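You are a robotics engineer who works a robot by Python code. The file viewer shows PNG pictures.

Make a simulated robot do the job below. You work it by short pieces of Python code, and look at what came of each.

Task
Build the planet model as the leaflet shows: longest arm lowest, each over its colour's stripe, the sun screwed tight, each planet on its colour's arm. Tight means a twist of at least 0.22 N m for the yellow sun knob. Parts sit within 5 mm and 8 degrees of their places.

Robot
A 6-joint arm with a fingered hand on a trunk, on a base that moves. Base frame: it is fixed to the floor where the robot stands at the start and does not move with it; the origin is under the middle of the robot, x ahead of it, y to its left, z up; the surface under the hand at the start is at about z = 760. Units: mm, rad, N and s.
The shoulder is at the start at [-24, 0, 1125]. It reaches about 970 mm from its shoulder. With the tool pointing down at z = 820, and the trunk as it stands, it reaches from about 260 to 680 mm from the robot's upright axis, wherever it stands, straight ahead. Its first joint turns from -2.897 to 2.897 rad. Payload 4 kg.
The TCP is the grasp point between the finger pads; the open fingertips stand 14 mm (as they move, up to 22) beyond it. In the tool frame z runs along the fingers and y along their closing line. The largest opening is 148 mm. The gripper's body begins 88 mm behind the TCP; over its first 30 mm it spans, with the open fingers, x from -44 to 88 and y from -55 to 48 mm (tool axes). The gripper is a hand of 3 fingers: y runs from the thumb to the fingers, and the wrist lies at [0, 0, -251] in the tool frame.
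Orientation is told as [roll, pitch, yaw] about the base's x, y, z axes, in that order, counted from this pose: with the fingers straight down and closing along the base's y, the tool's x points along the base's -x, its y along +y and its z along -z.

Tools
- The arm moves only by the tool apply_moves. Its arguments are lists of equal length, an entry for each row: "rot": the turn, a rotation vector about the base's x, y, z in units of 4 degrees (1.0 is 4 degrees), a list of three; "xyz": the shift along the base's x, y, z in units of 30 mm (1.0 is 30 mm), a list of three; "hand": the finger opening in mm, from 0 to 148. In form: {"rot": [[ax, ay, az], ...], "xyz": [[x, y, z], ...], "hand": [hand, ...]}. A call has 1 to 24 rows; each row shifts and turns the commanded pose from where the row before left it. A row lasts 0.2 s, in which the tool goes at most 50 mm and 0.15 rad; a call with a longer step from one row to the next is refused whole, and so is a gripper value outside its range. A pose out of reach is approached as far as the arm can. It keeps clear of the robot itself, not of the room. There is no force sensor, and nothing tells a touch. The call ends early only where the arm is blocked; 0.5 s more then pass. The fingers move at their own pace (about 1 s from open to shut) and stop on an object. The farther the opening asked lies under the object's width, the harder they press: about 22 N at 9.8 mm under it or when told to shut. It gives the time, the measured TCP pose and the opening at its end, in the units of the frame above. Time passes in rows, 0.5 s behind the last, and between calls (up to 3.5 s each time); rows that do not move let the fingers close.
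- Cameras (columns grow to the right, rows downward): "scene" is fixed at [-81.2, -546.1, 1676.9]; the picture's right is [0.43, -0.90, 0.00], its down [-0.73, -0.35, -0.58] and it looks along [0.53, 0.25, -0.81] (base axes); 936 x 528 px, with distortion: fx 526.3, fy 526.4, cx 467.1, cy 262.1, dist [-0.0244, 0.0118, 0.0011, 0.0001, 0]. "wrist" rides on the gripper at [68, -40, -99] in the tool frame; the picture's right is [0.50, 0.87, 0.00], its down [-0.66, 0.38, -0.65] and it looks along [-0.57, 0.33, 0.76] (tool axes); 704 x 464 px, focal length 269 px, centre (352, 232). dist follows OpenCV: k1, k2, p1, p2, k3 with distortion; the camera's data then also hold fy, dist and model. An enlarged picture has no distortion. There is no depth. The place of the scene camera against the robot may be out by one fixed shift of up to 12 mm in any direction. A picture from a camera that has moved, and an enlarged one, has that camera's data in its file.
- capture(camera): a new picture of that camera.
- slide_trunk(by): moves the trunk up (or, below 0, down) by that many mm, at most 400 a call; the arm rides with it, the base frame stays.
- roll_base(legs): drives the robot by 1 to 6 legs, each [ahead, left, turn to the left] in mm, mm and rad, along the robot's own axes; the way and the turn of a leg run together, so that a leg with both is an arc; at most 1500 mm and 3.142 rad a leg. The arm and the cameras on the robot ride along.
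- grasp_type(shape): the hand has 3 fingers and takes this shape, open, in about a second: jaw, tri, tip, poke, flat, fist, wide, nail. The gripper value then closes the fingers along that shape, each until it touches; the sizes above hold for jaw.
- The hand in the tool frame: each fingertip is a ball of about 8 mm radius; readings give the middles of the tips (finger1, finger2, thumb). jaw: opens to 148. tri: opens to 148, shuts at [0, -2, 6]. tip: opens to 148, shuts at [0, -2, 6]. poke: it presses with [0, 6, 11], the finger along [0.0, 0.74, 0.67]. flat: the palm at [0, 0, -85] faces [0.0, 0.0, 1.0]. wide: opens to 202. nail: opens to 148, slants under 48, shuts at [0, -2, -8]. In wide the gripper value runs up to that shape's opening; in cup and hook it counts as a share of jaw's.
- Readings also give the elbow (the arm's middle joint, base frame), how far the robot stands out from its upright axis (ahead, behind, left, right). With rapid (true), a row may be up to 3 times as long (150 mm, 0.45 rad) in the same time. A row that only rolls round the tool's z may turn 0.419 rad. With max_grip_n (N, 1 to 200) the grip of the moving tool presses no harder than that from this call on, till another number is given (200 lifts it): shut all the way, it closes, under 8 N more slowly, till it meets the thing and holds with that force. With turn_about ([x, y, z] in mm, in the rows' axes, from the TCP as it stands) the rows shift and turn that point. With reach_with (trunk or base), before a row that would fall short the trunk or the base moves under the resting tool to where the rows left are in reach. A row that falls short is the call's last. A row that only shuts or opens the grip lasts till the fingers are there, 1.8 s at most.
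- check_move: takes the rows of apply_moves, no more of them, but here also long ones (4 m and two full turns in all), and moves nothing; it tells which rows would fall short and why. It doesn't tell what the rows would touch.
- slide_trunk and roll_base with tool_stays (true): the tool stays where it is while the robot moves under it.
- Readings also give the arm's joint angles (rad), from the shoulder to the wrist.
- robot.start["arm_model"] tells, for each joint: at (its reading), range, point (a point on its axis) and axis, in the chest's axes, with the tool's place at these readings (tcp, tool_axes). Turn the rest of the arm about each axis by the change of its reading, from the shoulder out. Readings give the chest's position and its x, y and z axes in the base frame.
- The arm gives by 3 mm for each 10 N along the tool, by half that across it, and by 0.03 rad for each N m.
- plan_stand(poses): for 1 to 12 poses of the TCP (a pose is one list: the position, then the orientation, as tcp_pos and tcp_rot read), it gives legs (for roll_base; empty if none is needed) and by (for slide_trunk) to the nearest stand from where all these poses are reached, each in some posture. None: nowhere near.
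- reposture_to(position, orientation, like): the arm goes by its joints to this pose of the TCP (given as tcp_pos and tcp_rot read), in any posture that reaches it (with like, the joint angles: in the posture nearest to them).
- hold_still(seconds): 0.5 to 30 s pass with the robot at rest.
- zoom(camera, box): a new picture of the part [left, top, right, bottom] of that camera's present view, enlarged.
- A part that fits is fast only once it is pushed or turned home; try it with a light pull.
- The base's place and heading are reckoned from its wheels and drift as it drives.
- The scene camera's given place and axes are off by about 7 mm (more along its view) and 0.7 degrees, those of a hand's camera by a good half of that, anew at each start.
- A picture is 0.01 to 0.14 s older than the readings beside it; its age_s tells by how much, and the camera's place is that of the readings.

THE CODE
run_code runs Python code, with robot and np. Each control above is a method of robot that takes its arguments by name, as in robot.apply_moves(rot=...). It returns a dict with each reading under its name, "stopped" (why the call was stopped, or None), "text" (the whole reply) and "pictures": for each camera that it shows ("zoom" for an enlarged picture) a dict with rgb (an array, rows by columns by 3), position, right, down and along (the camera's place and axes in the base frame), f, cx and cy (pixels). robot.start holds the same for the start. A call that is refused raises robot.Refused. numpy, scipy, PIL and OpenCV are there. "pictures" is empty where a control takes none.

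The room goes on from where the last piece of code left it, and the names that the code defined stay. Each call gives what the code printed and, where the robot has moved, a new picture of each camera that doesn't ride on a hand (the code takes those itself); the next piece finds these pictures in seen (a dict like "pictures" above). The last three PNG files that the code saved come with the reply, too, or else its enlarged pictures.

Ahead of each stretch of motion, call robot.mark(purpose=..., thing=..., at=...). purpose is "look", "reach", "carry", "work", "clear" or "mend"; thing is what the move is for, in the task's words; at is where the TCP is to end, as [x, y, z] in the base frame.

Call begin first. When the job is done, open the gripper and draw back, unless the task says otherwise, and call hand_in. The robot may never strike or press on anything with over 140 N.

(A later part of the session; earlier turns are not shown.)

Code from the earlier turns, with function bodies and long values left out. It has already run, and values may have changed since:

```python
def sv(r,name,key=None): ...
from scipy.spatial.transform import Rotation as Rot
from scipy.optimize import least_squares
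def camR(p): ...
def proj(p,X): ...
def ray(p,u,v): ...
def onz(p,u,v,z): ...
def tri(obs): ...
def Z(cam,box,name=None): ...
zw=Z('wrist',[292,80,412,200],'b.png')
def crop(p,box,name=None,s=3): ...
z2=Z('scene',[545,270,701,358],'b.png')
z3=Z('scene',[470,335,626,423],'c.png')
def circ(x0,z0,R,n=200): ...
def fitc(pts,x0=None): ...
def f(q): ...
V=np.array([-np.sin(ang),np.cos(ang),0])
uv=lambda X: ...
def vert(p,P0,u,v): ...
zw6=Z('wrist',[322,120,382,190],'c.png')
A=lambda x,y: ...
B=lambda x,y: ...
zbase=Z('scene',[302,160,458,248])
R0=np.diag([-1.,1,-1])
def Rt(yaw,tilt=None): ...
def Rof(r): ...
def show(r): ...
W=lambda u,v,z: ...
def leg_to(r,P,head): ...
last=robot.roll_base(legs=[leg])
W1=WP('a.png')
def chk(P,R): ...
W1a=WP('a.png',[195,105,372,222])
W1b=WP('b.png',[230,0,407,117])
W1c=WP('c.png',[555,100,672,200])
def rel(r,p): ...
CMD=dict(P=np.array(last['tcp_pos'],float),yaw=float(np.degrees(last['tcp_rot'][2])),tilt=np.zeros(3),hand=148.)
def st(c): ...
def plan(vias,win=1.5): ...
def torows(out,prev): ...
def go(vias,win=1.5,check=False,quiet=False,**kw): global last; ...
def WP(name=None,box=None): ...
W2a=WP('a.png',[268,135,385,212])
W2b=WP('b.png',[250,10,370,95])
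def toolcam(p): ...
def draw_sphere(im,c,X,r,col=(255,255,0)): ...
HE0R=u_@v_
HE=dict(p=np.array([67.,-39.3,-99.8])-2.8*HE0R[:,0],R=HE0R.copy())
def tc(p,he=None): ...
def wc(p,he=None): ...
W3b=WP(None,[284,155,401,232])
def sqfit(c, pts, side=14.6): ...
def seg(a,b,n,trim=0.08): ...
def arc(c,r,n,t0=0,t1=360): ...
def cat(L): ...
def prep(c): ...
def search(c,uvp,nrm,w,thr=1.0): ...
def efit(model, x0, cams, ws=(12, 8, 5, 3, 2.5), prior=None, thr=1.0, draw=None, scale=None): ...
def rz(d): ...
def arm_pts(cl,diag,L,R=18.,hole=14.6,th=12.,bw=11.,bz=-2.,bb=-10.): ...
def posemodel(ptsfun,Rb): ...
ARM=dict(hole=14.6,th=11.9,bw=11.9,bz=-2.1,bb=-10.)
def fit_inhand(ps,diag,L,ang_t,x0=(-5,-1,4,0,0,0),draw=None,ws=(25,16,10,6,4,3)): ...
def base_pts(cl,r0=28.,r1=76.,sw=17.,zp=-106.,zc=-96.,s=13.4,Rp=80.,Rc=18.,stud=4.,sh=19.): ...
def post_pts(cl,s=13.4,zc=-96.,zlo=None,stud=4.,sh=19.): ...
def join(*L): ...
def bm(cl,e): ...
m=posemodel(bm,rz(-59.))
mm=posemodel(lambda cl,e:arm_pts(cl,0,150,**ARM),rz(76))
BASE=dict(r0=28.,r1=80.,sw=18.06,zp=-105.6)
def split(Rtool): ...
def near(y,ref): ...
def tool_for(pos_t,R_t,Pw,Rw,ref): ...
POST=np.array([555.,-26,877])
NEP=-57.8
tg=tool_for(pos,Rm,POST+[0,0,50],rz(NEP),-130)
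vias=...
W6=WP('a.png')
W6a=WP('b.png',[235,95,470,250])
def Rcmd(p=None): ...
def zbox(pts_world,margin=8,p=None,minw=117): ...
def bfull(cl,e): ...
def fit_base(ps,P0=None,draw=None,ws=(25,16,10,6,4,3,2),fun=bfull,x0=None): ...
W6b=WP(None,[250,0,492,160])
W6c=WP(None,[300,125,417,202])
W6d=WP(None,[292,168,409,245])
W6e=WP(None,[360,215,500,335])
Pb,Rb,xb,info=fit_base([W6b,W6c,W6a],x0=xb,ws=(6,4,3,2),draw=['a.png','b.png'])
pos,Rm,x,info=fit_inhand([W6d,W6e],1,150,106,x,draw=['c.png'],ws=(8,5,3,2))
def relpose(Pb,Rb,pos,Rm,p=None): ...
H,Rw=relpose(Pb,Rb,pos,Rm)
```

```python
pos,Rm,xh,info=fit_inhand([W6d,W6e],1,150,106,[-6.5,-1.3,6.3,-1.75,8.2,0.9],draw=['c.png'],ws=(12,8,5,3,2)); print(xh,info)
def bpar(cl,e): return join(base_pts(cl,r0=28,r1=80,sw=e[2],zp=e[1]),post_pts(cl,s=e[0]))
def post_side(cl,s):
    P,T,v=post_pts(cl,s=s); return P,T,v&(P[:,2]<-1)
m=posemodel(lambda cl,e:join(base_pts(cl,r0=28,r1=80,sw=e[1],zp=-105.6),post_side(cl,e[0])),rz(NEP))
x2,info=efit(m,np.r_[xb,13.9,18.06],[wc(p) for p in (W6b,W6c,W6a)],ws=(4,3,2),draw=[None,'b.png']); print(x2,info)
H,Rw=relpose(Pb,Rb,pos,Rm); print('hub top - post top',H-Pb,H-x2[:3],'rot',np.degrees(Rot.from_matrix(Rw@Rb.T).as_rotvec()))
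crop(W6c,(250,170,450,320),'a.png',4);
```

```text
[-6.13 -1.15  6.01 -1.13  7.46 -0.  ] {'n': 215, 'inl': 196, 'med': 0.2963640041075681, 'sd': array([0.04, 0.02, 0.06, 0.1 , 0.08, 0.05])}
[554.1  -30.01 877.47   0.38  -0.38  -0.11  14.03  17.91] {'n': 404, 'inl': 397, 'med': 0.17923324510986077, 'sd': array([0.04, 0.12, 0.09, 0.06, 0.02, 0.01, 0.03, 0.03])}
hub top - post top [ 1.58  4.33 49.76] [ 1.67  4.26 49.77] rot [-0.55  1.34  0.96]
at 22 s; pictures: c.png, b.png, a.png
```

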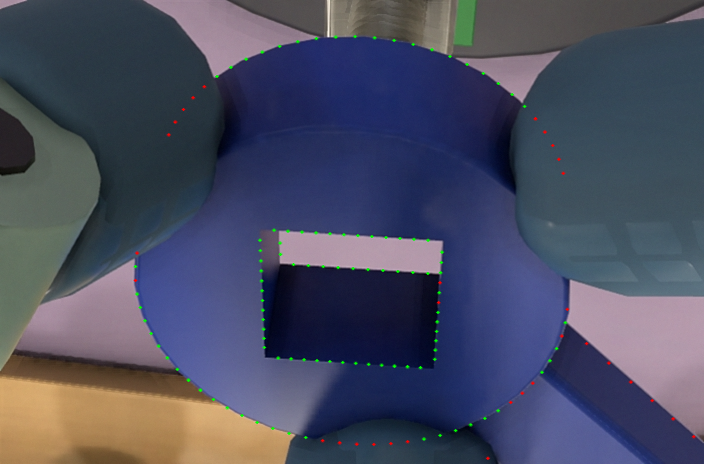

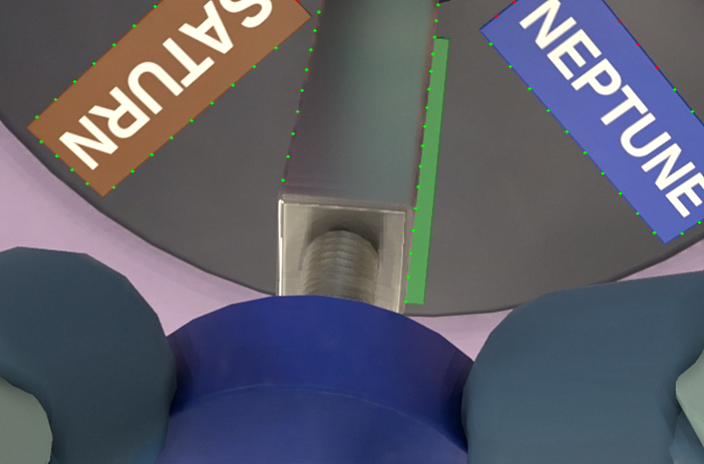

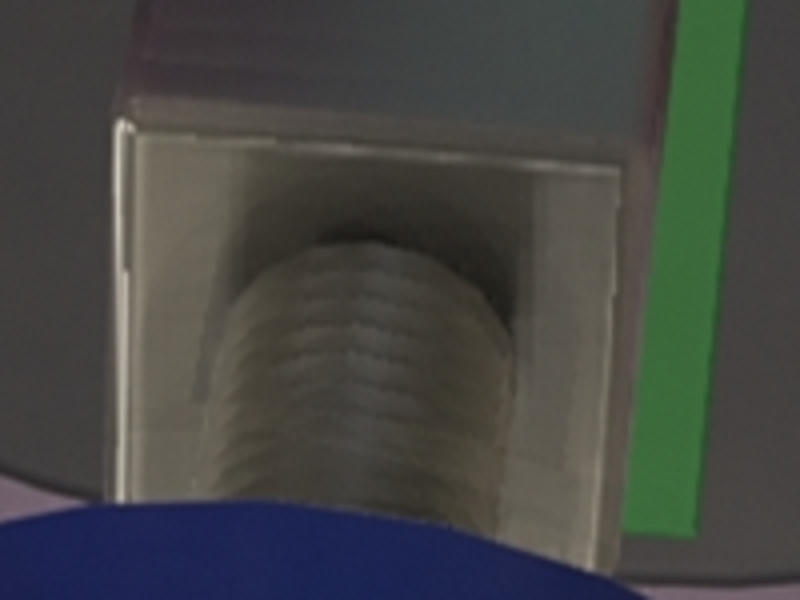

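```python
BASE=dict(r0=28.,r1=80.,sw=17.95,zp=-105.6)
def bside(cl,e): return join(base_pts(cl,**BASE),post_side(cl,14.03))
Pb,Rb,xb,info=fit_base([W6b,W6c,W6a],x0=xb,ws=(4,3,2),fun=bside); print(xb,info)
tg=tool_for(pos,Rm,Pb+[0,0,16],Rb,CMD['yaw']); print(tg)
robot.mark(purpose='carry',thing='blue Neptune arm',at=tg['P'].tolist())
go([dict(tg,P=tg['P']+[0,0,22],v=8),dict(tg,v=10)],win=1)
def look_hub(diag,L,ang_t,xh,xb,arm_dir=0,names=('a.png','b.png'),fun=None,barbox=(360,215,500,335)):
    p1=WP(None,[215,30,500,218]); p2=WP(None,[292,168,409,245]); p3=WP(None,barbox)
    pos,Rm,xh,i1=fit_inhand([p2,p3],diag,L,ang_t,xh,draw=[names[1]],ws=(14,8,5,3,2))
    Pb,Rb,xb,i2=fit_base([p1],x0=xb,ws=(10,6,4,3,2),fun=fun or bside,draw=[names[0]])
    H,Rw=relpose(Pb,Rb,pos,Rm); d=H-Pb; up=Rb[:,2]; lat=d-up*(d@up)
    print('hub',xh,i1['inl'],i1['n'],'base',xb,i2['inl'],i2['n'],i2['sd'][:3])
    print('lateral',lat,'top height',round(d@up,2),'rot',np.degrees(Rot.from_matrix(Rw@(Rb@rz(arm_dir)).T).as_rotvec()))
    return dict(pos=pos,Rm=Rm,xh=xh,Pb=Pb,Rb=Rb,xb=xb,lat=lat,h=d@up,pics=(p1,p2,p3))
m1=look_hub(1,150,106,xh,xb)
zs=Z('scene',[340,150,420,200],'c.png');
```

```text
[554.1  -30.   877.44   0.37  -0.38  -0.1 ] {'n': 402, 'inl': 393, 'med': 0.17404537529610012, 'sd': array([0.03, 0.1 , 0.08, 0.06, 0.02, 0.01])}
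{'P': array([559.59, -25.77, 898.64]), 'yaw': np.float64(-131.90109287779487), 'tilt': array([-4.42,  5.45,  0.  ])}
t 23.0 cmd [559.59 -25.77 898.64] -131.9 err [-0.59  0.37  0.66] [-0.19  0.14  0.23] w 41.7 q [-0.79  0.69  0.    1.57 -0.14  0.92  1.38] trunk 42.0 
   tips [[16.7, 7.9, 2.3], [-19.6, 11.0, 3.8], [0.2, -25.5, 3.9]]
hub [-6.01 -1.37  6.23 -1.33  7.01 -0.03] 187 211 base [554.07 -30.35 877.74   0.61  -0.43  -0.22] 185 187 [0.09 0.2  0.12]
lateral [0.04 0.74 0.01] top height 15.46 rot [-0.7   0.21  0.16]
at 23 s; pictures: scene, b.png, a.png, c.png
```

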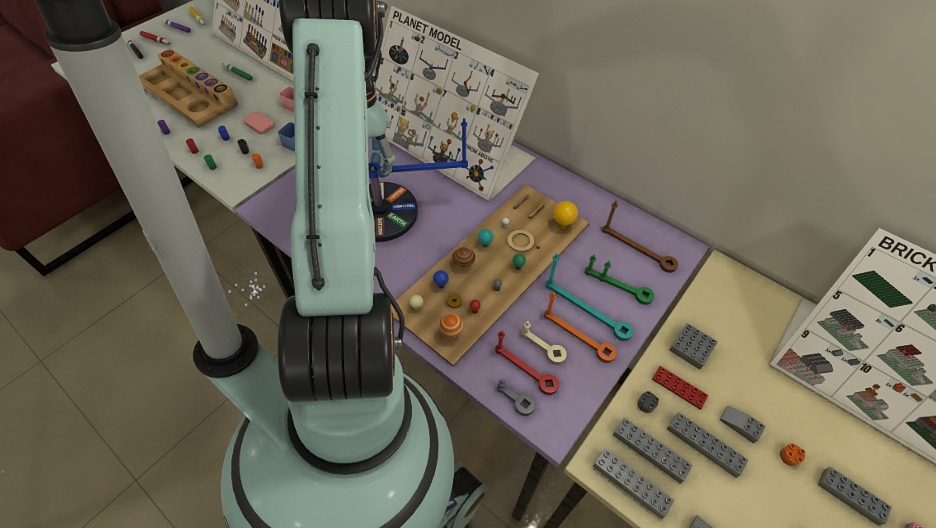

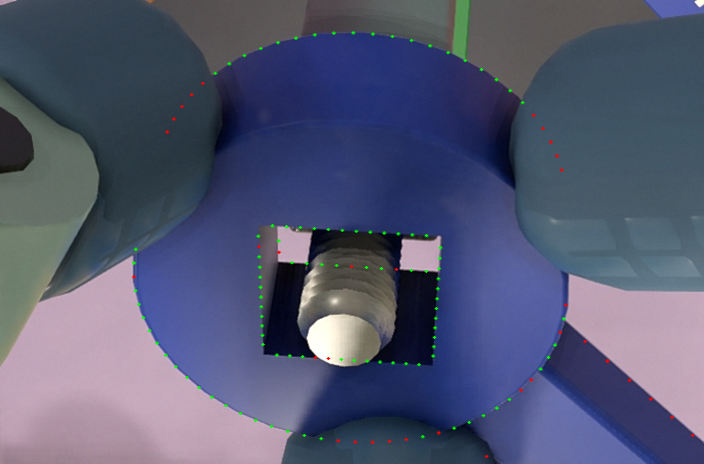

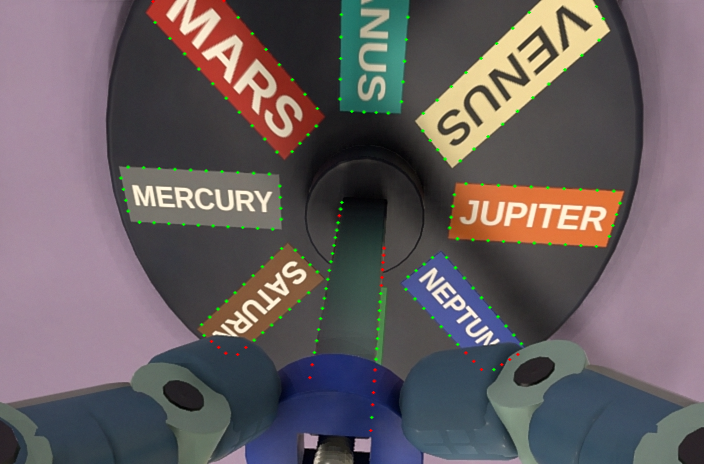

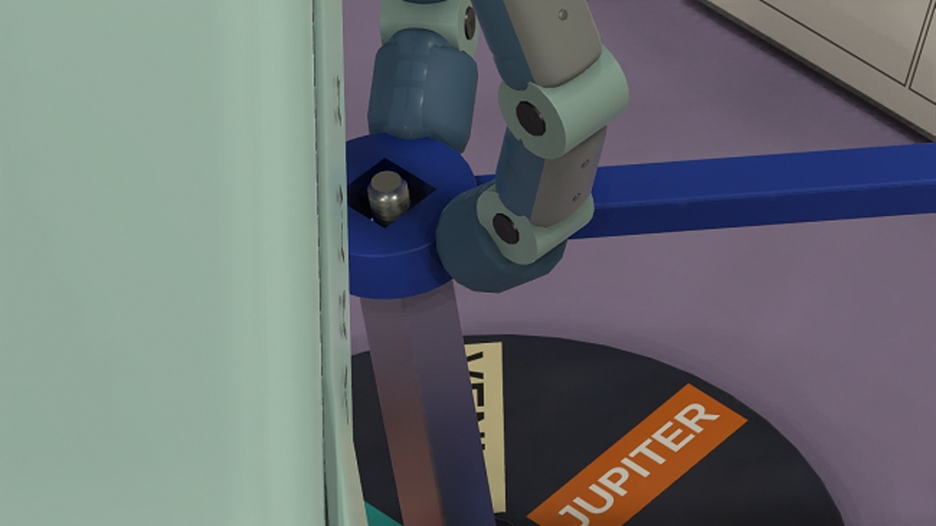

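```python
def reltri(views):
    # views: (cam, ref point 3D approx, ref px, target px) -> target-ref
    obs=[]
    for c,Xr,pr,pt in views:
        d=ray(c,*pr); L=np.linalg.norm(Xr-c['position']); c2=dict(c); c2['position']=-d*L; obs.append((c2,*pt))
    return tri(obs)
crop(zs,(335,145,455,245),'a.png',7); crop(m1['pics'][1],(250,210,460,380),'b.png',4)
H,Rw=relpose(m1['Pb'],m1['Rb'],m1['pos'],m1['Rm']); cw=wc(m1['pics'][1]); print(proj(cw,H))
mm=posemodel(lambda cl,e:arm_pts(cl,1,150,**ARM),rz(-58.5))
X0=onz(zs,386,193,905)
xs,info=efit(mm,np.r_[X0,0,0,0],[dict(zs)],ws=(6,4,3,2),prior=lambda x:np.r_[x[3:5]*1,(x[2]-905)*3],draw=['c.png']); print(xs,info,proj(zs,xs[:3]))
print(reltri([(cw,H,proj(cw,H)[0],(344,340)),(zs,xs[:3],proj(zs,xs[:3])[0],(386,182))]))
```

```text
[[348.6  297.92]]
[552.92 -27.84 905.01  -0.71   2.29  -0.01] {'n': 130, 'inl': 105, 'med': 0.21085573137365543, 'sd': array([0.14, 0.11, 0.17, 0.19, 0.15, 0.21])} [[384.82 192.84]]
(array([-0.35, -1.15,  3.74]), [np.float64(0.02455253547284906), np.float64(0.02455253547282657)])
at 23 s; pictures: a.png, b.png, c.png
```

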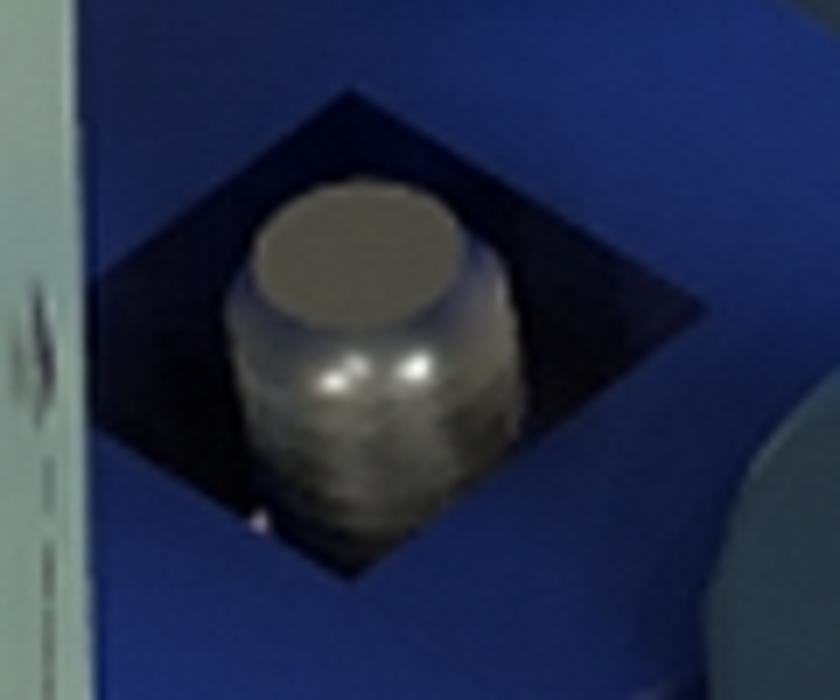

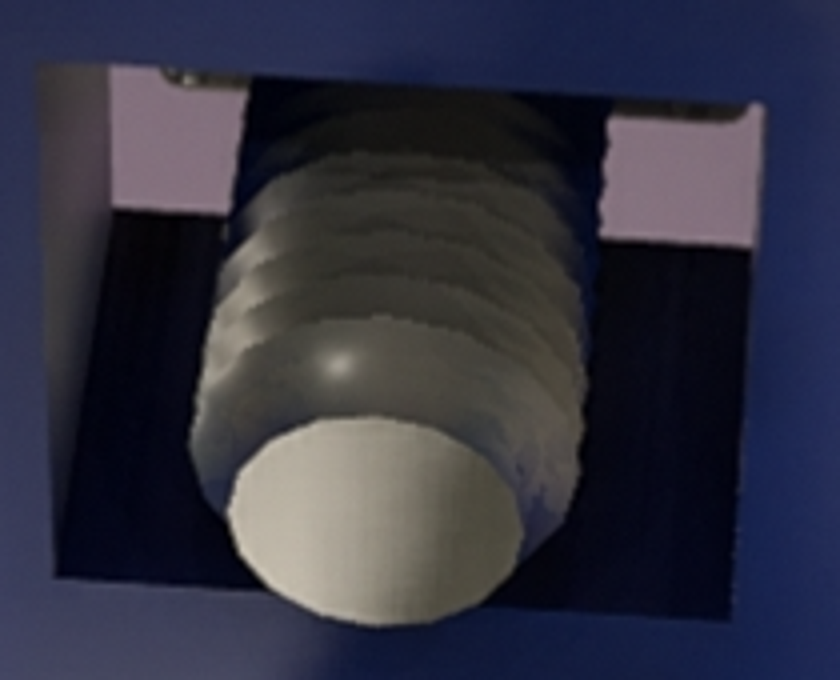

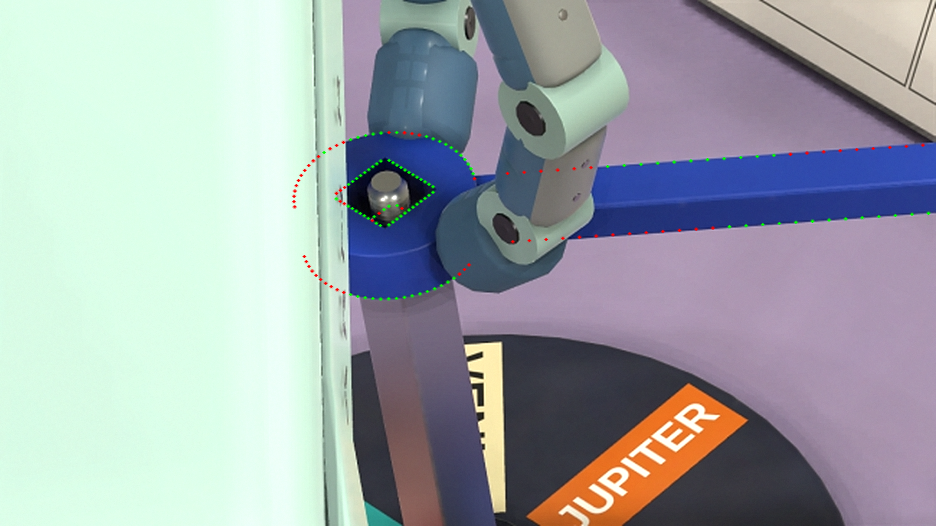

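```python
BASE0=dict(BASE)
tg=tool_for(m1['pos'],m1['Rm'],m1['Pb']+[-0.25,-0.3,15.3],m1['Rb'],CMD['yaw']); print(tg, tg['P']-CMD['P'])
robot.mark(purpose='work',thing='blue Neptune arm onto the post',at=(tg['P']-[0,0,88]).tolist())
go([dict(tg,n=1.5),dict(d=[0,0,-7.5],v=3)],win=1)
m2=look_hub(1,150,106,m1['xh'],m1['xb'])
zs=Z('scene',[340,150,420,200],'c.png');
```

```text
{'P': array([559.4 , -26.73, 898.54]), 'yaw': np.float64(-132.039716278435), 'tilt': array([-3.71,  5.25,  0.  ])} [-0.19 -0.96 -0.1 ]
t 24.5 cmd [559.4  -26.73 891.04] -132.0 err [-0.4  -0.67  0.16] [-0.19  0.19 -0.05] w 41.8 q [-0.78  0.69  0.    1.59 -0.13  0.89  1.38] trunk 42.0 
   tips [[16.7, 7.9, 2.3], [-19.6, 11.0, 3.8], [0.2, -25.5, 3.9]]
hub [-5.99 -1.33  6.16 -1.18  7.2  -0.07] 165 195 base [553.97 -30.   877.5    0.6   -0.44   0.09] 183 186 [0.1  0.21 0.11]
lateral [-0.04 -0.58 -0.01] top height 8.11 rot [ 0.26 -0.   -0.29]
at 24 s; pictures: scene, b.png, a.png, c.png
```

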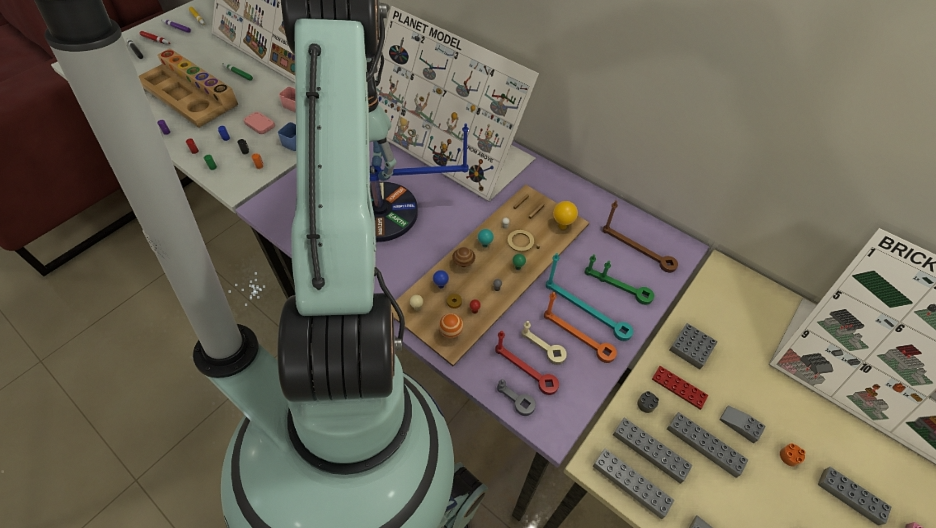

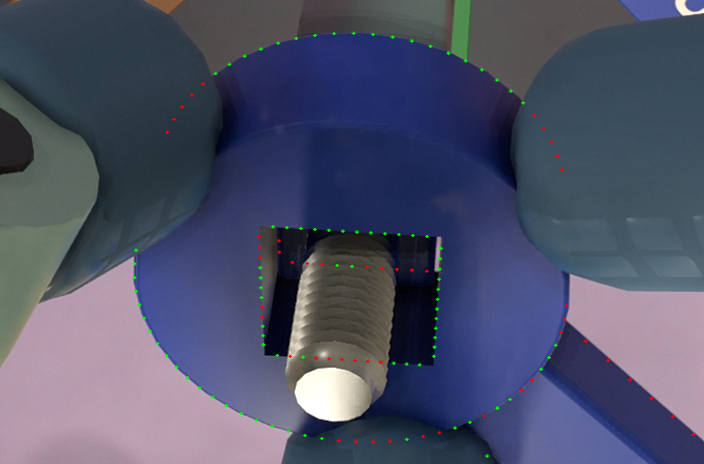

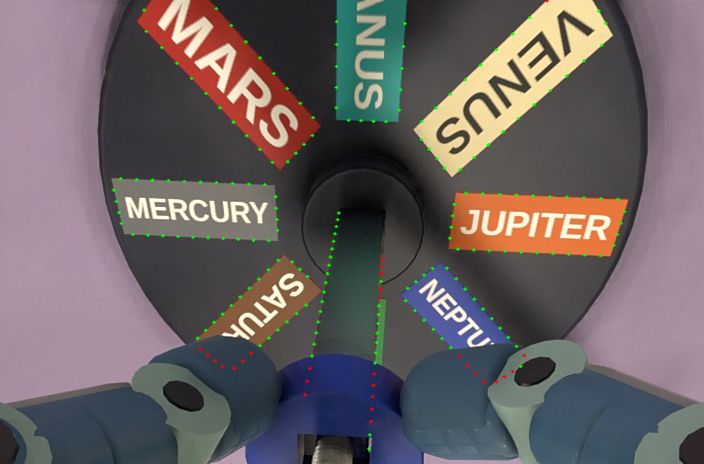

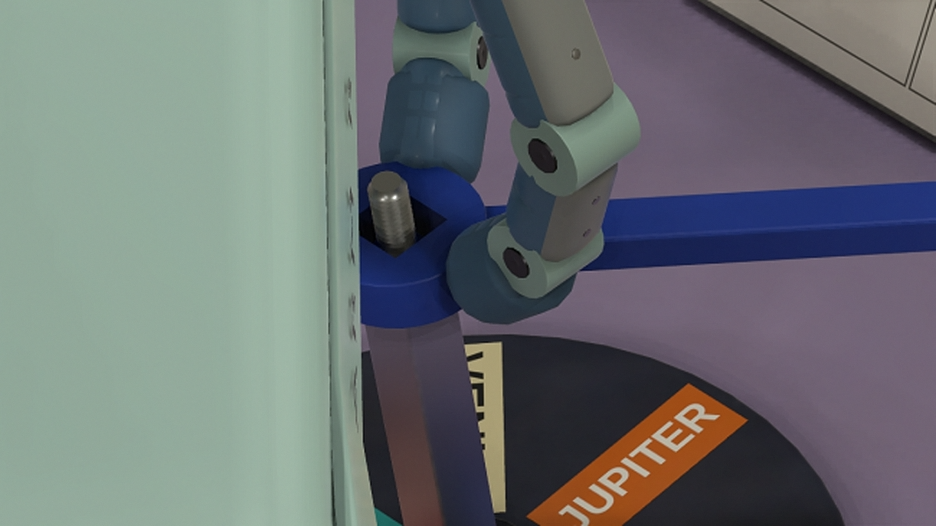

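```python
go([dict(d=[0,0.2,-12],v=8),dict(d=[0,0,-59],v=14)],win=1)
m3=look_hub(1,150,106,m2['xh'],m2['xb'],fun=lambda cl,e:base_pts(cl,**BASE))
W7=WP('c.png')
```

```text
t 26.4 cmd [559.4  -26.53 820.04] -132.0 err [-1.1   0.93  0.36] [-0.19  0.19 -0.05] w 41.8 q [-0.77  0.82  0.    1.57 -0.15  0.77  1.39] trunk 42.0 
   tips [[16.7, 7.9, 2.3], [-21.6, 10.9, 3.7], [0.2, -25.5, 3.9]]
hub [-5.76 -1.45  5.79 -0.91  7.03  0.72] 148 168 base [553.39 -30.44 877.57   0.45  -0.47   0.12] 123 126 [0.1  0.2  0.06]
lateral [ 0.06 -0.23 -0.  ] top height -62.62 rot [ 0.43  0.31 -1.12]
at 26 s; pictures: scene, b.png, a.png, c.png
```

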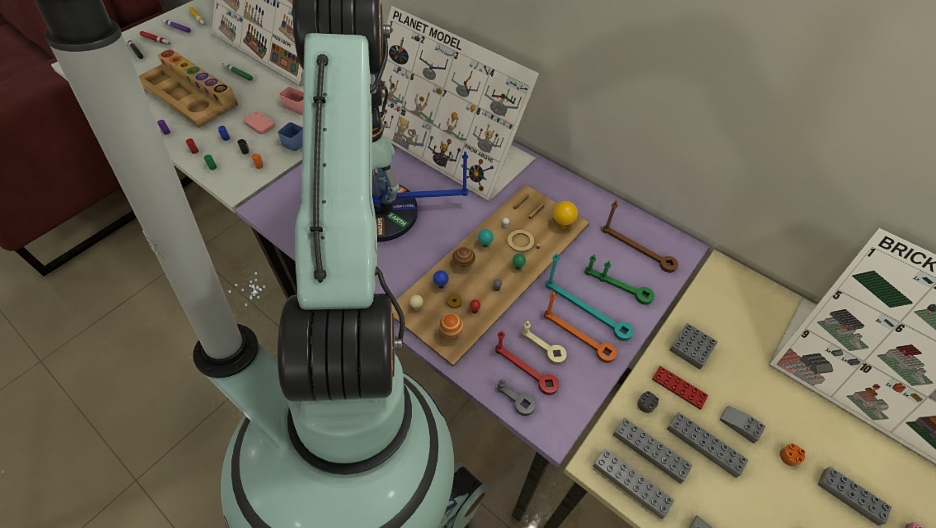

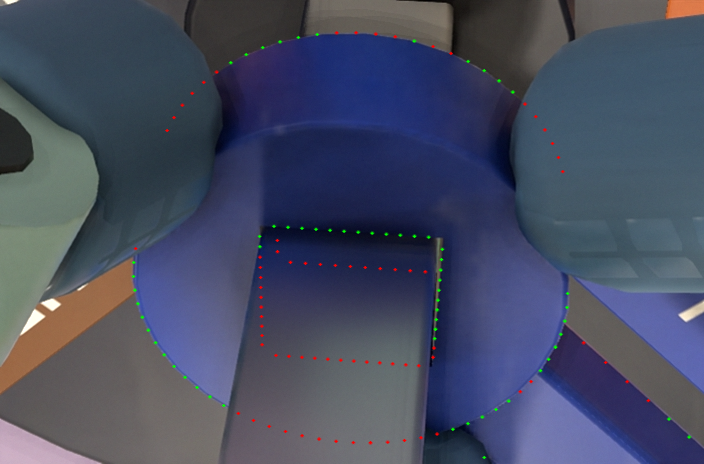

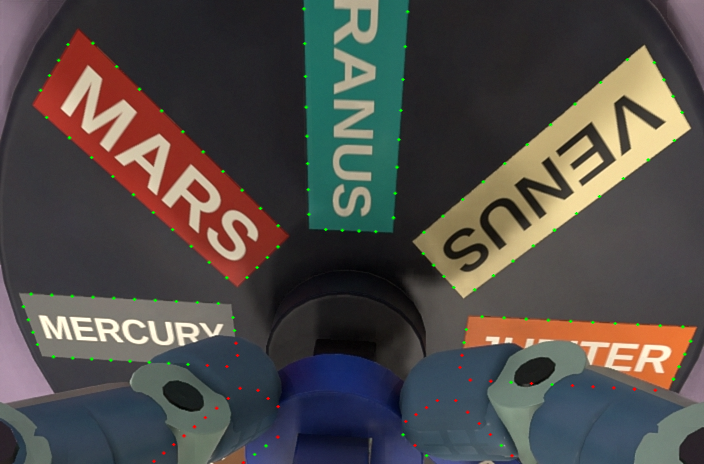

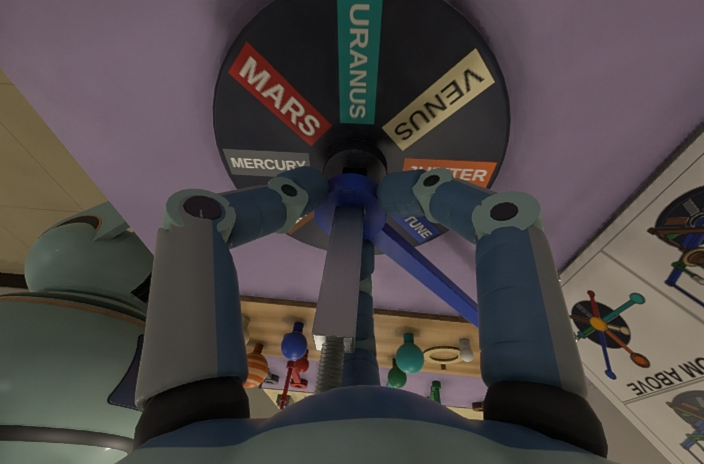

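```python
OBS=[]
def addobs(name,p,Pw,Rw,sp=0.3,sr=0.15):
    c=wc(p); Rc=camR(c); OBS.append(dict(n=name,cmd=p['cmd'].copy(),t=Rc.T@(Pw-c['position']),R=Rc.T@Rw,sp=sp,sr=sr,st=STAND))
STAND=0
addobs('base',W6b,Pb,Rb)
for m_ in (m1,m2,m3): addobs('base',m_['pics'][0],m_['Pb'],m_['Rb'])
def fit_arm(ps,diag,L,P0,dir0,draw=None,ws=(14,8,5,3,2),level=0):
    Rb=rz(dir0); mm=posemodel(lambda cl,e:arm_pts(cl,diag,L,**ARM),Rb)
    x,info=efit(mm,np.r_[P0,0,0,0],[wc(p) for p in ps],draw=draw,ws=ws,prior=(lambda x:np.r_[x[3:5]*level,(x[2]-P0[2])*level/3]) if level else None)
    return x[:3],Rot.from_rotvec(np.radians(x[3:6])).as_matrix()@Rb,x,info
for n,p_,P0,d0,L,sp,sr in [('blue',W2a,[777.2,-622.7,767],77.6,60,0.4,0.4),('blue',W3b,[778.4,-621.7,767],77.6,60,0.4,0.4),('brown',W2b,[698.4,-652.7,767],77.2,60,0.4,0.4),('brown',W1a,onz(wc(W1a),187,105,767),77.2,140,1.5,0.5),('blue',W1a,onz(wc(W1a),243,271,767),77.6,180,1.5,0.5)]:
    P,R,x_,info=fit_arm([p_],1,L,P0,d0,ws=(6,4,3,2)); print(n,x_,info['inl'],info['n']); addobs(n,p_,P,R,sp,sr)
P,R,x_,info=fit_base([W1c],P0=np.r_[onz(wc(W1c),447,400,877)],ws=(10,6,4,3,2),fun=bside); print(x_,info); addobs('base',W1c,P,R,1.5,0.3)
def calib(extra=None):
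    names=sorted({(o['n'],o['st']) for o in OBS}); x0=[0]*6; ini={}
    for k in names:
        o=[o for o in OBS if (o['n'],o['st'])==k][0]; R=Rt(o['cmd'][3],o['cmd'][4:7]); P=o['cmd'][:3]+R@(HE['p']+HE['R']@o['t']); M=R@HE['R']@o['R']
        x0+=list(P)+[np.degrees(np.arctan2(M[1,0],M[0,0]))]
    def he(x): return dict(p=np.array([67.,-39.3,-99.8])+x[:3],R=Rot.from_rotvec(np.radians(x[3:6])).as_matrix()@HE0R)
    def f(x):
        h=he(x); r=[x[:3]/5,x[3:6]/0.7]
        for o in OBS:
            i=6+4*names.index((o['n'],o['st'])); R=Rt(o['cmd'][3],o['cmd'][4:7]); P=o['cmd'][:3]+R@(h['p']+h['R']@o['t']); M=R@h['R']@o['R']
            r+=[(P-x[i:i+3])/np.hypot(o['sp'],0.4),np.degrees(Rot.from_matrix(M@rz(x[i+3]).T).as_rotvec())/np.hypot(o['sr'],0.15)]
        for j,k in enumerate(names):
            if k[0]!='base': r.append([(x[6+4*j+2]-772)/1.0])
        if extra: r.append(extra(h))
        return np.concatenate(r)
    res=least_squares(f,x0,loss='soft_l1'); print('HE',res.x[:6],'rms',np.sqrt(np.mean(res.fun**2)))
    return he(res.x),{k:res.x[6+4*j:10+4*j] for j,k in enumerate(names)}
th=HE['R'].T@(m2['pos']-HE['p'])
h,ob=calib(); print(ob,h['p']+h['R']@th)
h,ob=calib(lambda h:((h['p']+h['R']@th)[:2]-[-2.8,-2.6])/1.0); print(ob,h['p']+h['R']@th)
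HEold=dict(HE); HE=h
print('teal',uv(onz(wc(W1),277,3,772)),'foot',uv(onz(wc(W1b),617,283,772)),'green',uv(onz(wc(W1b),125,294,772)),'brown',uv(ob[('brown',0)][:3]),'blue',uv(ob[('blue',0)][:3]))
```

```text
blue [ 777.55 -622.63  766.71    0.15    0.99    0.05] 200 202
blue [ 778.46 -621.63  766.67    0.2     1.      0.09] 155 167
brown [ 698.53 -652.8   767.28    0.37    0.77    0.17] 140 154
brown [ 697.45 -651.04  762.44    0.82    1.21    0.17] 193 195
blue [ 777.49 -621.32  760.59    0.79    1.29    0.11] 194 195
[553.87 -25.07 879.08   0.29   0.33   0.02] {'n': 130, 'inl': 128, 'med': 0.2548450495327582, 'sd': array([0.11, 0.45, 0.55, 0.09, 0.05, 0.07])}
HE [ 3.72 -2.91 -4.58  0.07 -0.67  0.34] rms 0.6207649660795254
{('base', 0): array([556.02, -26.41, 882.5 , -58.15]), ('blue', 0): array([ 774.43, -623.04,  771.91,   77.34]), ('brown', 0): array([ 695.07, -653.02,  771.88,   77.03])} [-2.33 -2.38  0.79]
HE [ 3.33 -3.13 -4.55  0.07 -0.66  0.29] rms 0.6149838936634918
{('base', 0): array([555.68, -26.58, 882.51, -58.09]), ('blue', 0): array([ 774.77, -623.2 ,  771.92,   77.4 ]), ('brown', 0): array([ 695.43, -653.26,  771.88,   77.08])} [-2.68 -2.53  0.82]
teal [ 639.51 -467.02  772.  ] foot [ 629.57 -294.18  772.  ] green [ 732.85 -457.77  772.  ] brown [ 836.7  -458.58  771.88] blue [ 906.01 -409.63  771.92]
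at 26 s; pictures: none, as the robot has not moved
```

```python
POST=ob[('base',0)][:3].copy(); NEP=ob[('base',0)][3]
robot.mark(purpose='clear',thing='blue Neptune arm',at=(CMD['P']+[0,0,110]).tolist())
go([dict(hand=52,n=2),dict(n=0.5),dict(P=[557,-26,870],tilt=CMD['tilt']*0.4,v=25),dict(P=[556,-30,928],tilt=np.zeros(3),v=35)],win=1)
W8=WP('a.png')
robot.mark(purpose='reach',thing='teal Uranus arm',at=W(632.5,-465.5,775).tolist())
go([dict(P=W(612,-365,912),yaw=-133.5),dict(P=W(632.5,-465.5,850)),dict(P=W(632.5,-465.5,805),v=28)])
W9=WP('b.png')
Z('scene',[320,120,520,260],'c.png');
```

```text
t 28.9 cmd [556. -30. 928.] -132.0 err [ 0.7 -0.2  1. ] [-0.29  0.03 -0.03] w 52.2 q [-0.78  0.56  0.    1.71 -0.14  0.78  1.38] trunk 42.0 
   tips [[28.4, 16.5, 5.5], [-29.1, 17.2, 5.8], [-0.2, -34.4, 5.7]]
t 32.7 cmd [ 495.98 -608.89  805.  ] -133.5 err [-0.48 -0.71  0.  ] [-0.12  0.04 -0.06] w 51.9 q [ 0.43  0.73  0.    1.81  0.12  0.48 -0.01] trunk 42.0 
   tips [[28.4, 16.5, 5.5], [-29.1, 17.2, 5.8], [-0.2, -34.4, 5.7]]
at 33 s; pictures: scene, a.png, b.png, c.png
```

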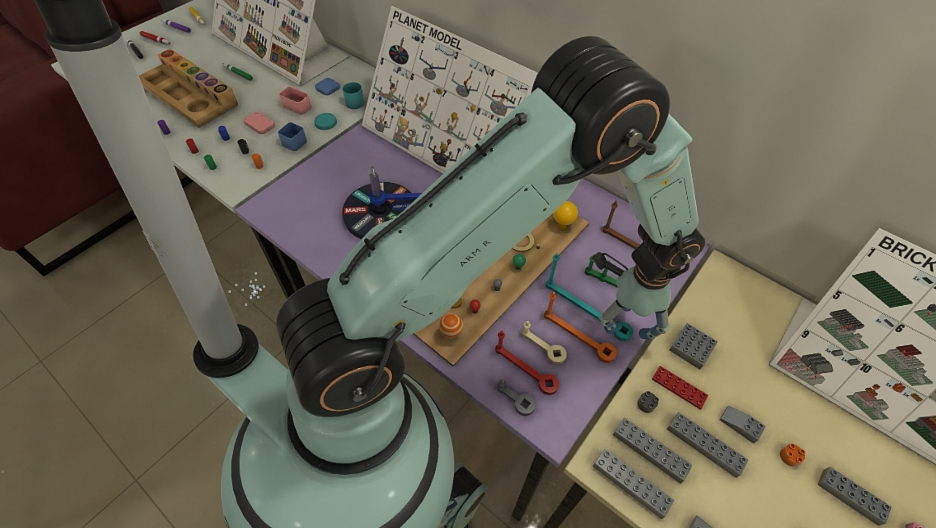

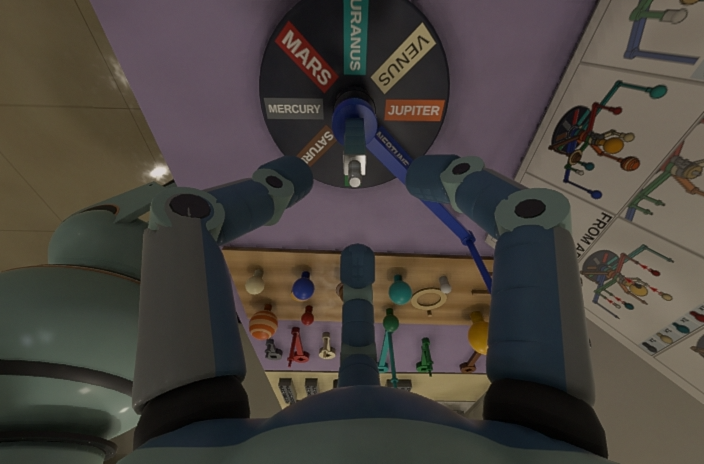

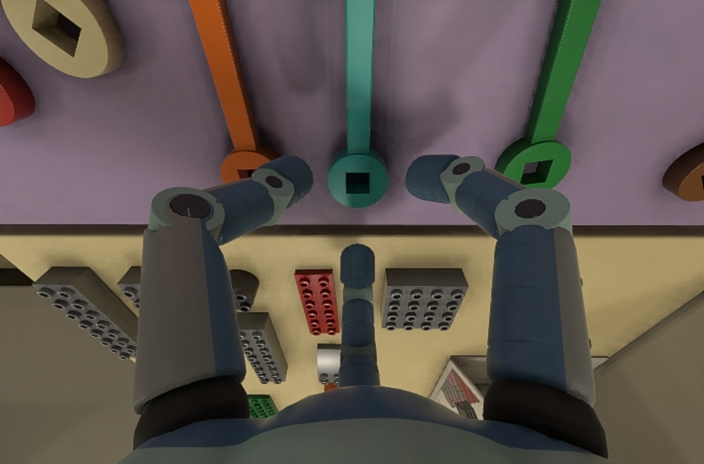

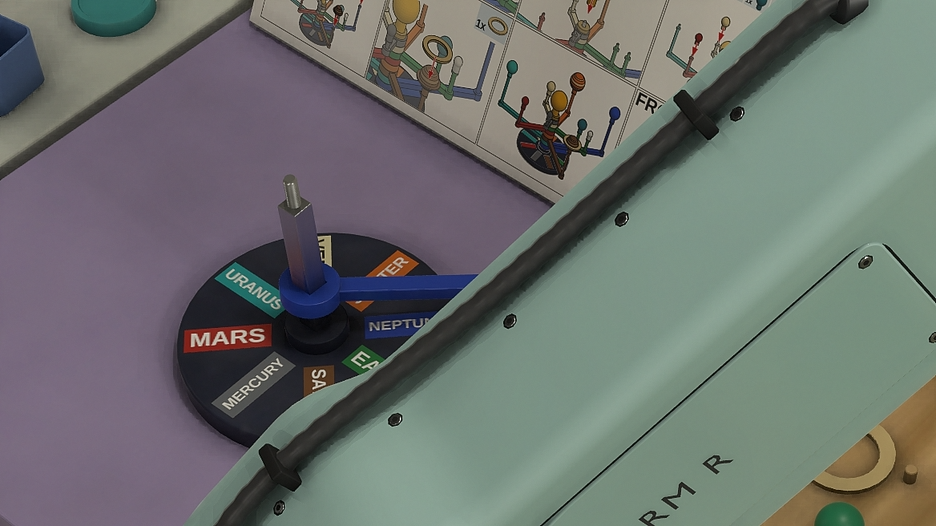

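```python
def look_table_arm(diag,L,P0,dir0,draw='a.png',ws=(25,16,10,6,4,3,2)):
    P0=np.array(P0,float); d=rz(dir0)[:,0]
    p1=WP(None,zbox([P0+[20,20,0],P0+[-20,20,0],P0+[20,-20,-12],P0+[-20,-20,-12]],margin=4)); p2=WP(None,zbox([P0-20*d,P0+min(L,110)*d],margin=14))
    P,R,x,info=fit_arm([p2],diag,L,P0,dir0,ws=ws[:4],level=3)
    d0=np.degrees(np.arctan2(R[1,0],R[0,0]))
    P,R,x,info=fit_arm([p1,p2],diag,L,P,d0,ws=(8,5,3,2),draw=[draw])
    d0=np.degrees(np.arctan2(R[1,0],R[0,0])); print('arm at',P,uv(P),'dir',round(d0,2),'tilt',x[3:5],info['inl'],info['n'])
    return P,R,d0,p1
P,R,d0,p1=look_table_arm(0,160,W(632.5,-465.5,772),76.5); addobs('teal',p1,P,R,0.3,0.4)
```

```text
arm at [ 496.42 -610.08  772.08] [ 633.22 -466.54  772.08] dir 76.38 tilt [0.6  0.16] 254 262
at 33 s; pictures: a.png
```

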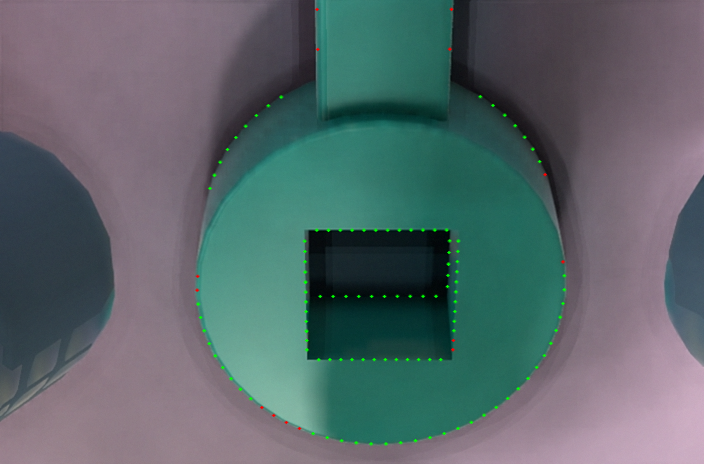

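```python
def grasp_hub(P,z=775.0,hand=27):
    go([dict(P=[P[0],P[1],z+10],v=14),dict(P=[P[0],P[1],z],v=9),dict(n=0.6),dict(hand=hand,n=2.5),dict(n=1)],win=1)
    t=np.array(last['fingertips']); return np.linalg.norm(t[:,:2],axis=1).mean()
robot.mark(purpose='reach',thing='teal Uranus arm',at=[P[0],P[1],775])
r_=grasp_hub(P); print('mean tip radius',r_)
G=WP('a.png',[235,120,470,275])
if 20<r_<28:
    robot.mark(purpose='carry',thing='teal Uranus arm',at=(POST+[0,0,50]).tolist())
    go([dict(d=[0,0,14],v=12),dict(d=[0,0,80],v=35),dict(P=W(575,-120,945)),dict(P=POST+[0,0,60],yaw=CMD['yaw']+(NEP+135-d0)),dict(P=POST+[0,0,46],v=14)])
    W10=WP('b.png'); Z('scene',[302,90,458,248],'c.png')
```

```text
t 35.1 cmd [ 496.42 -610.08  775.  ] -133.5 err [0.48 0.18 0.9 ] [-0.16 -0.   -0.06] w 36.7 q [ 0.43  0.79  0.    1.79  0.13  0.43 -0.01] trunk 42.0 
   tips [[19.4, 10.3, 3.8], [-18.8, 11.8, 4.5], [-0.1, -24.3, 3.7]]
mean tip radius 22.82044878089538
t 39.4 cmd [555.68 -26.58 928.51] -133.0 err [-0.38 -0.12  1.49] [-0.29  0.27  0.11] w 36.8 q [-0.79  0.56  0.    1.7  -0.13  0.79  1.4 ] trunk 42.0 
   tips [[19.4, 10.3, 3.8], [-18.8, 11.8, 4.5], [-0.1, -23.6, 5.2]]
at 39 s; pictures: scene, a.png, b.png, c.png
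```

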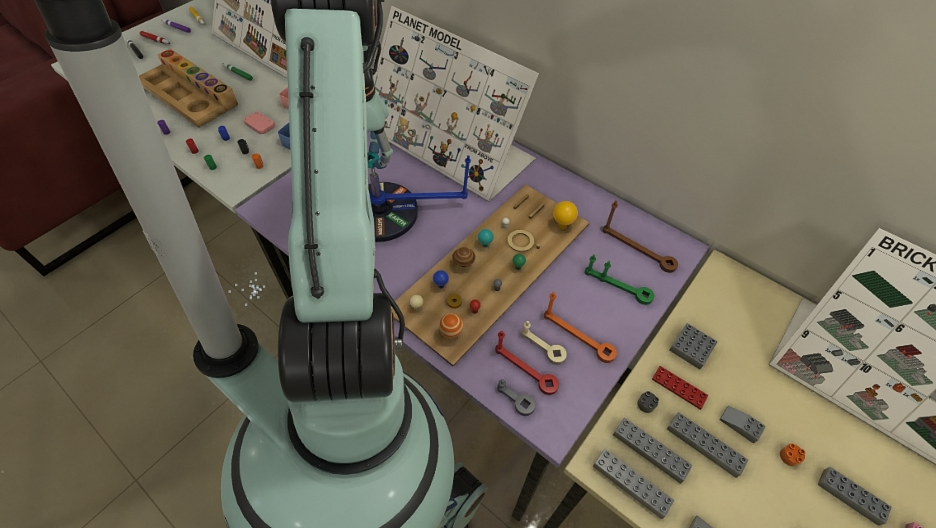

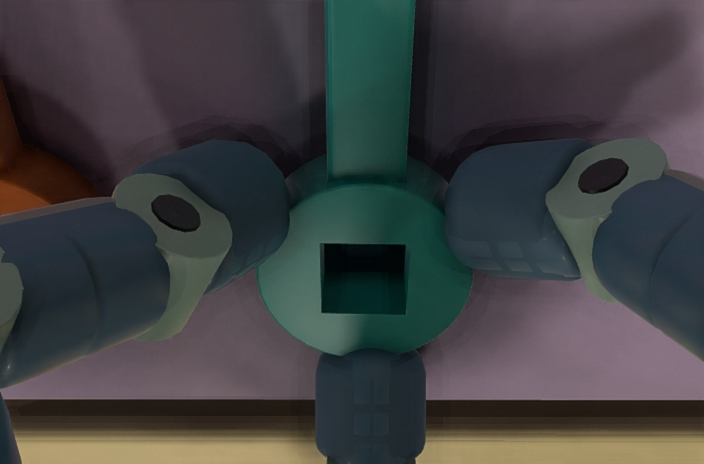

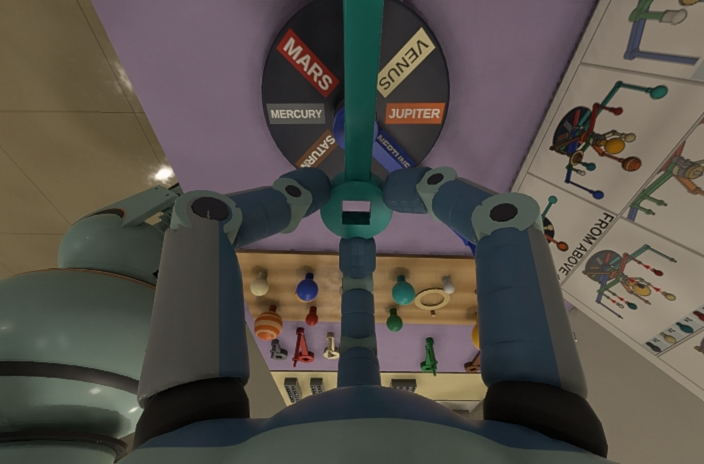

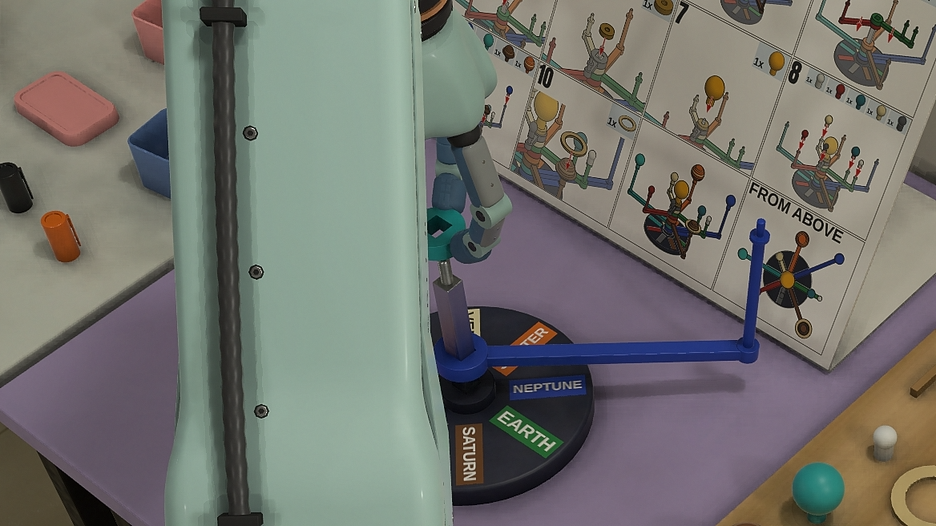

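```python
def bstr(cl,e): return base_pts(cl,**BASE)
def look_hub(diag,L,ang_t,xh,xb,arm_dir=0,names=('a.png','b.png'),fun=bstr,first=False):
    ring=arc(POST+[0,0,-105.6],82,24)[0]
    p1=WP(None,zbox(ring,margin=2)); p2=WP(None,[297,168,414,245])
    R=Rcmd(); d=R@rz(ang_t)[:,0]; p3=WP(None,zbox([CMD['P']+15*d,CMD['P']+min(L,120)*d],margin=22))
    if first:
        _,_,xh,_=fit_inhand([WP()],diag,L,ang_t,xh,ws=(5,4,3,2))
    pos,Rm,xh,i1=fit_inhand([p2,p3],diag,L,ang_t,xh,draw=[names[1]],ws=(14,8,5,3,2))
    Pb,Rb,xb,i2=fit_base([p1],x0=xb,ws=(8,6,4,3,2),fun=fun,draw=[names[0]])
    H,Rw=relpose(Pb,Rb,pos,Rm); d=H-Pb; up=Rb[:,2]; lat=d-up*(d@up)
    print('hub',xh,i1['inl'],i1['n'],'base',xb,i2['inl'],i2['n'],i2['sd'][:3])
    print('lateral',lat,'top height',round(d@up,2),'rot',np.degrees(Rot.from_matrix(Rw@(Rb@rz(arm_dir)).T).as_rotvec()))
    return dict(pos=pos,Rm=Rm,xh=xh,Pb=Pb,Rb=Rb,xb=xb,lat=lat,h=d@up,pics=(p1,p2,p3))
m1=look_hub(0,160,-30,[-0.5,-1,2.5,0,0,0],np.r_[POST,0,0,0],135,first=True)
```

```text
hub [ 0.21 -0.68  2.16 -1.39 -0.18  1.39] 170 180 base [554.88 -26.51 882.09   0.13  -0.24   0.23] 154 154 [0.24 0.35 0.13]
lateral [0.63 0.66 0.  ] top height 44.26 rot [-1.21 -0.65 -1.5 ]
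at 39 s; pictures: b.png, a.png
```

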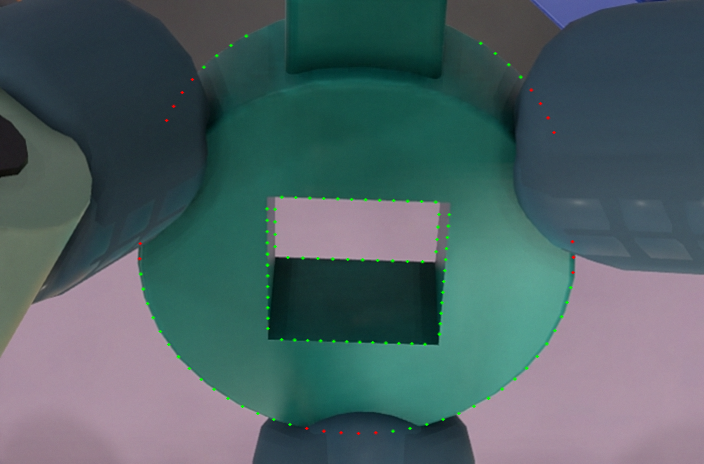

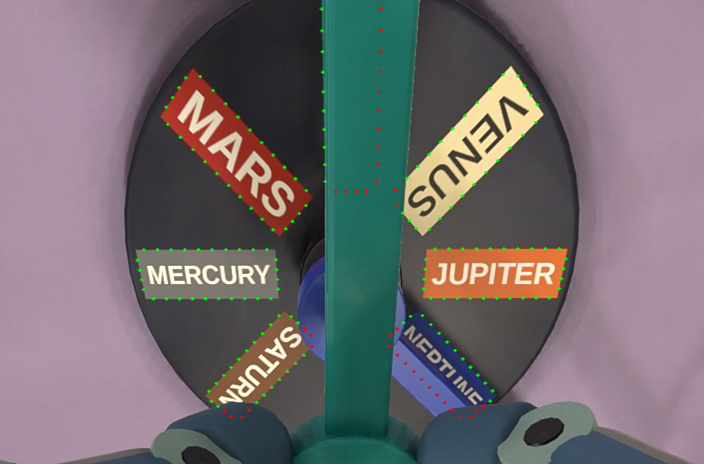

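```python
def to_stud(m,arm_dir,name,h=15.5):
    # base level and yaw from the pooled estimate
    tg=tool_for(m['pos'],m['Rm'],(m['Pb']+POST)/2+[0,0,h],m['Rb']@rz(arm_dir),CMD['yaw'])
    robot.mark(purpose='carry',thing=name,at=tg['P'].tolist())
    go([dict(tg,P=tg['P']+[0,0,19],v=8),dict(tg,v=10)],win=1)
def disc_fit(c,X0,r=2.95,ws=(10,6,4,3,2),draw=None):
    def model(x,c):
        P,T=arc([x[0],x[1],X0[2]],x[2],40); return P,T,np.ones(len(P),bool)
    x,info=efit(model,[X0[0],X0[1],r],[c],ws=ws,prior=lambda x:np.r_[(x[2]-r)*20],draw=draw)
    return np.r_[x[:2],X0[2]],x[2],info
SC=dict(tip=None)
def stud_check(m,diag,L,arm_dir,scene=True):
    H,Rw=relpose(m['Pb'],m['Rb'],m['pos'],m['Rm']); cw=wc(m['pics'][1])
    T,r,info=disc_fit(cw,m['Pb']+m['Rb'][:,2]*19.2,draw=['b.png']); print('wrist-only hub-stud',(H-T),'r',round(r,2),info['inl'])
    if not scene: return H-T
    zs=Z('scene',[340,150,420,200]); 
    Ts=onz(zs,386.3,181.4,905+3.8)
    Ts,r,info=disc_fit(dict(zs),Ts,ws=(4,3,2))
    mm=posemodel(lambda cl,e:arm_pts(cl,diag,min(L,60),**ARM),rz(-58.5+arm_dir))
    X0=Ts+(H-T)
    xs,i2=efit(mm,np.r_[X0,0,0,0],[dict(zs)],ws=(4,3,2),prior=lambda x:np.r_[(x[3:5]-[0.3,0.6])*3,(x[2]-X0[2])*5,x[5]*2],draw=['c.png'])
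    d,e=reltri([(cw,H,proj(cw,H)[0],proj(cw,T)[0]),(zs,xs[:3],proj(zs,xs[:3])[0],proj(zs,Ts)[0])])
    print('two cameras hub-stud',-d,'miss',round(e[0],2),'scene stud px',proj(zs,Ts),info['inl'],i2['inl'],i2['n'])
    return -d
to_stud(m1,135,'teal Uranus arm')
m2=look_hub(0,160,-30,m1['xh'],m1['xb'],135,names=('a.png',None))
d=stud_check(m2,0,160,135)
```

```text
t 40.7 cmd [555.67 -27.2  899.94] -131.5 err [ 0.13 -0.1   0.86] [ 0.08 -0.26 -0.13] w 36.8 q [-0.77  0.61  0.    1.72 -0.11  0.72  1.34] trunk 42.0 
   tips [[19.4, 10.3, 3.8], [-18.8, 11.8, 4.5], [-0.1, -23.6, 5.2]]
hub [ 0.26 -0.73  2.03 -1.24  0.13  1.36] 169 178 base [555.13 -26.6  881.83  -0.27   0.37   0.22] 134 136 [0.32 0.4  0.12]
lateral [ 0.04  0.04 -0.  ] top height 16.11 rot [ 0.73 -0.72  0.03]
wrist-only hub-stud [ 0.13  0.68 -3.1 ] r 3.0 40
two cameras hub-stud [ 0.13  0.75 -3.02] miss 0.01 scene stud px [[386.17 181.28]] 39 69 74
at 41 s; pictures: scene, a.png, b.png, c.png
```

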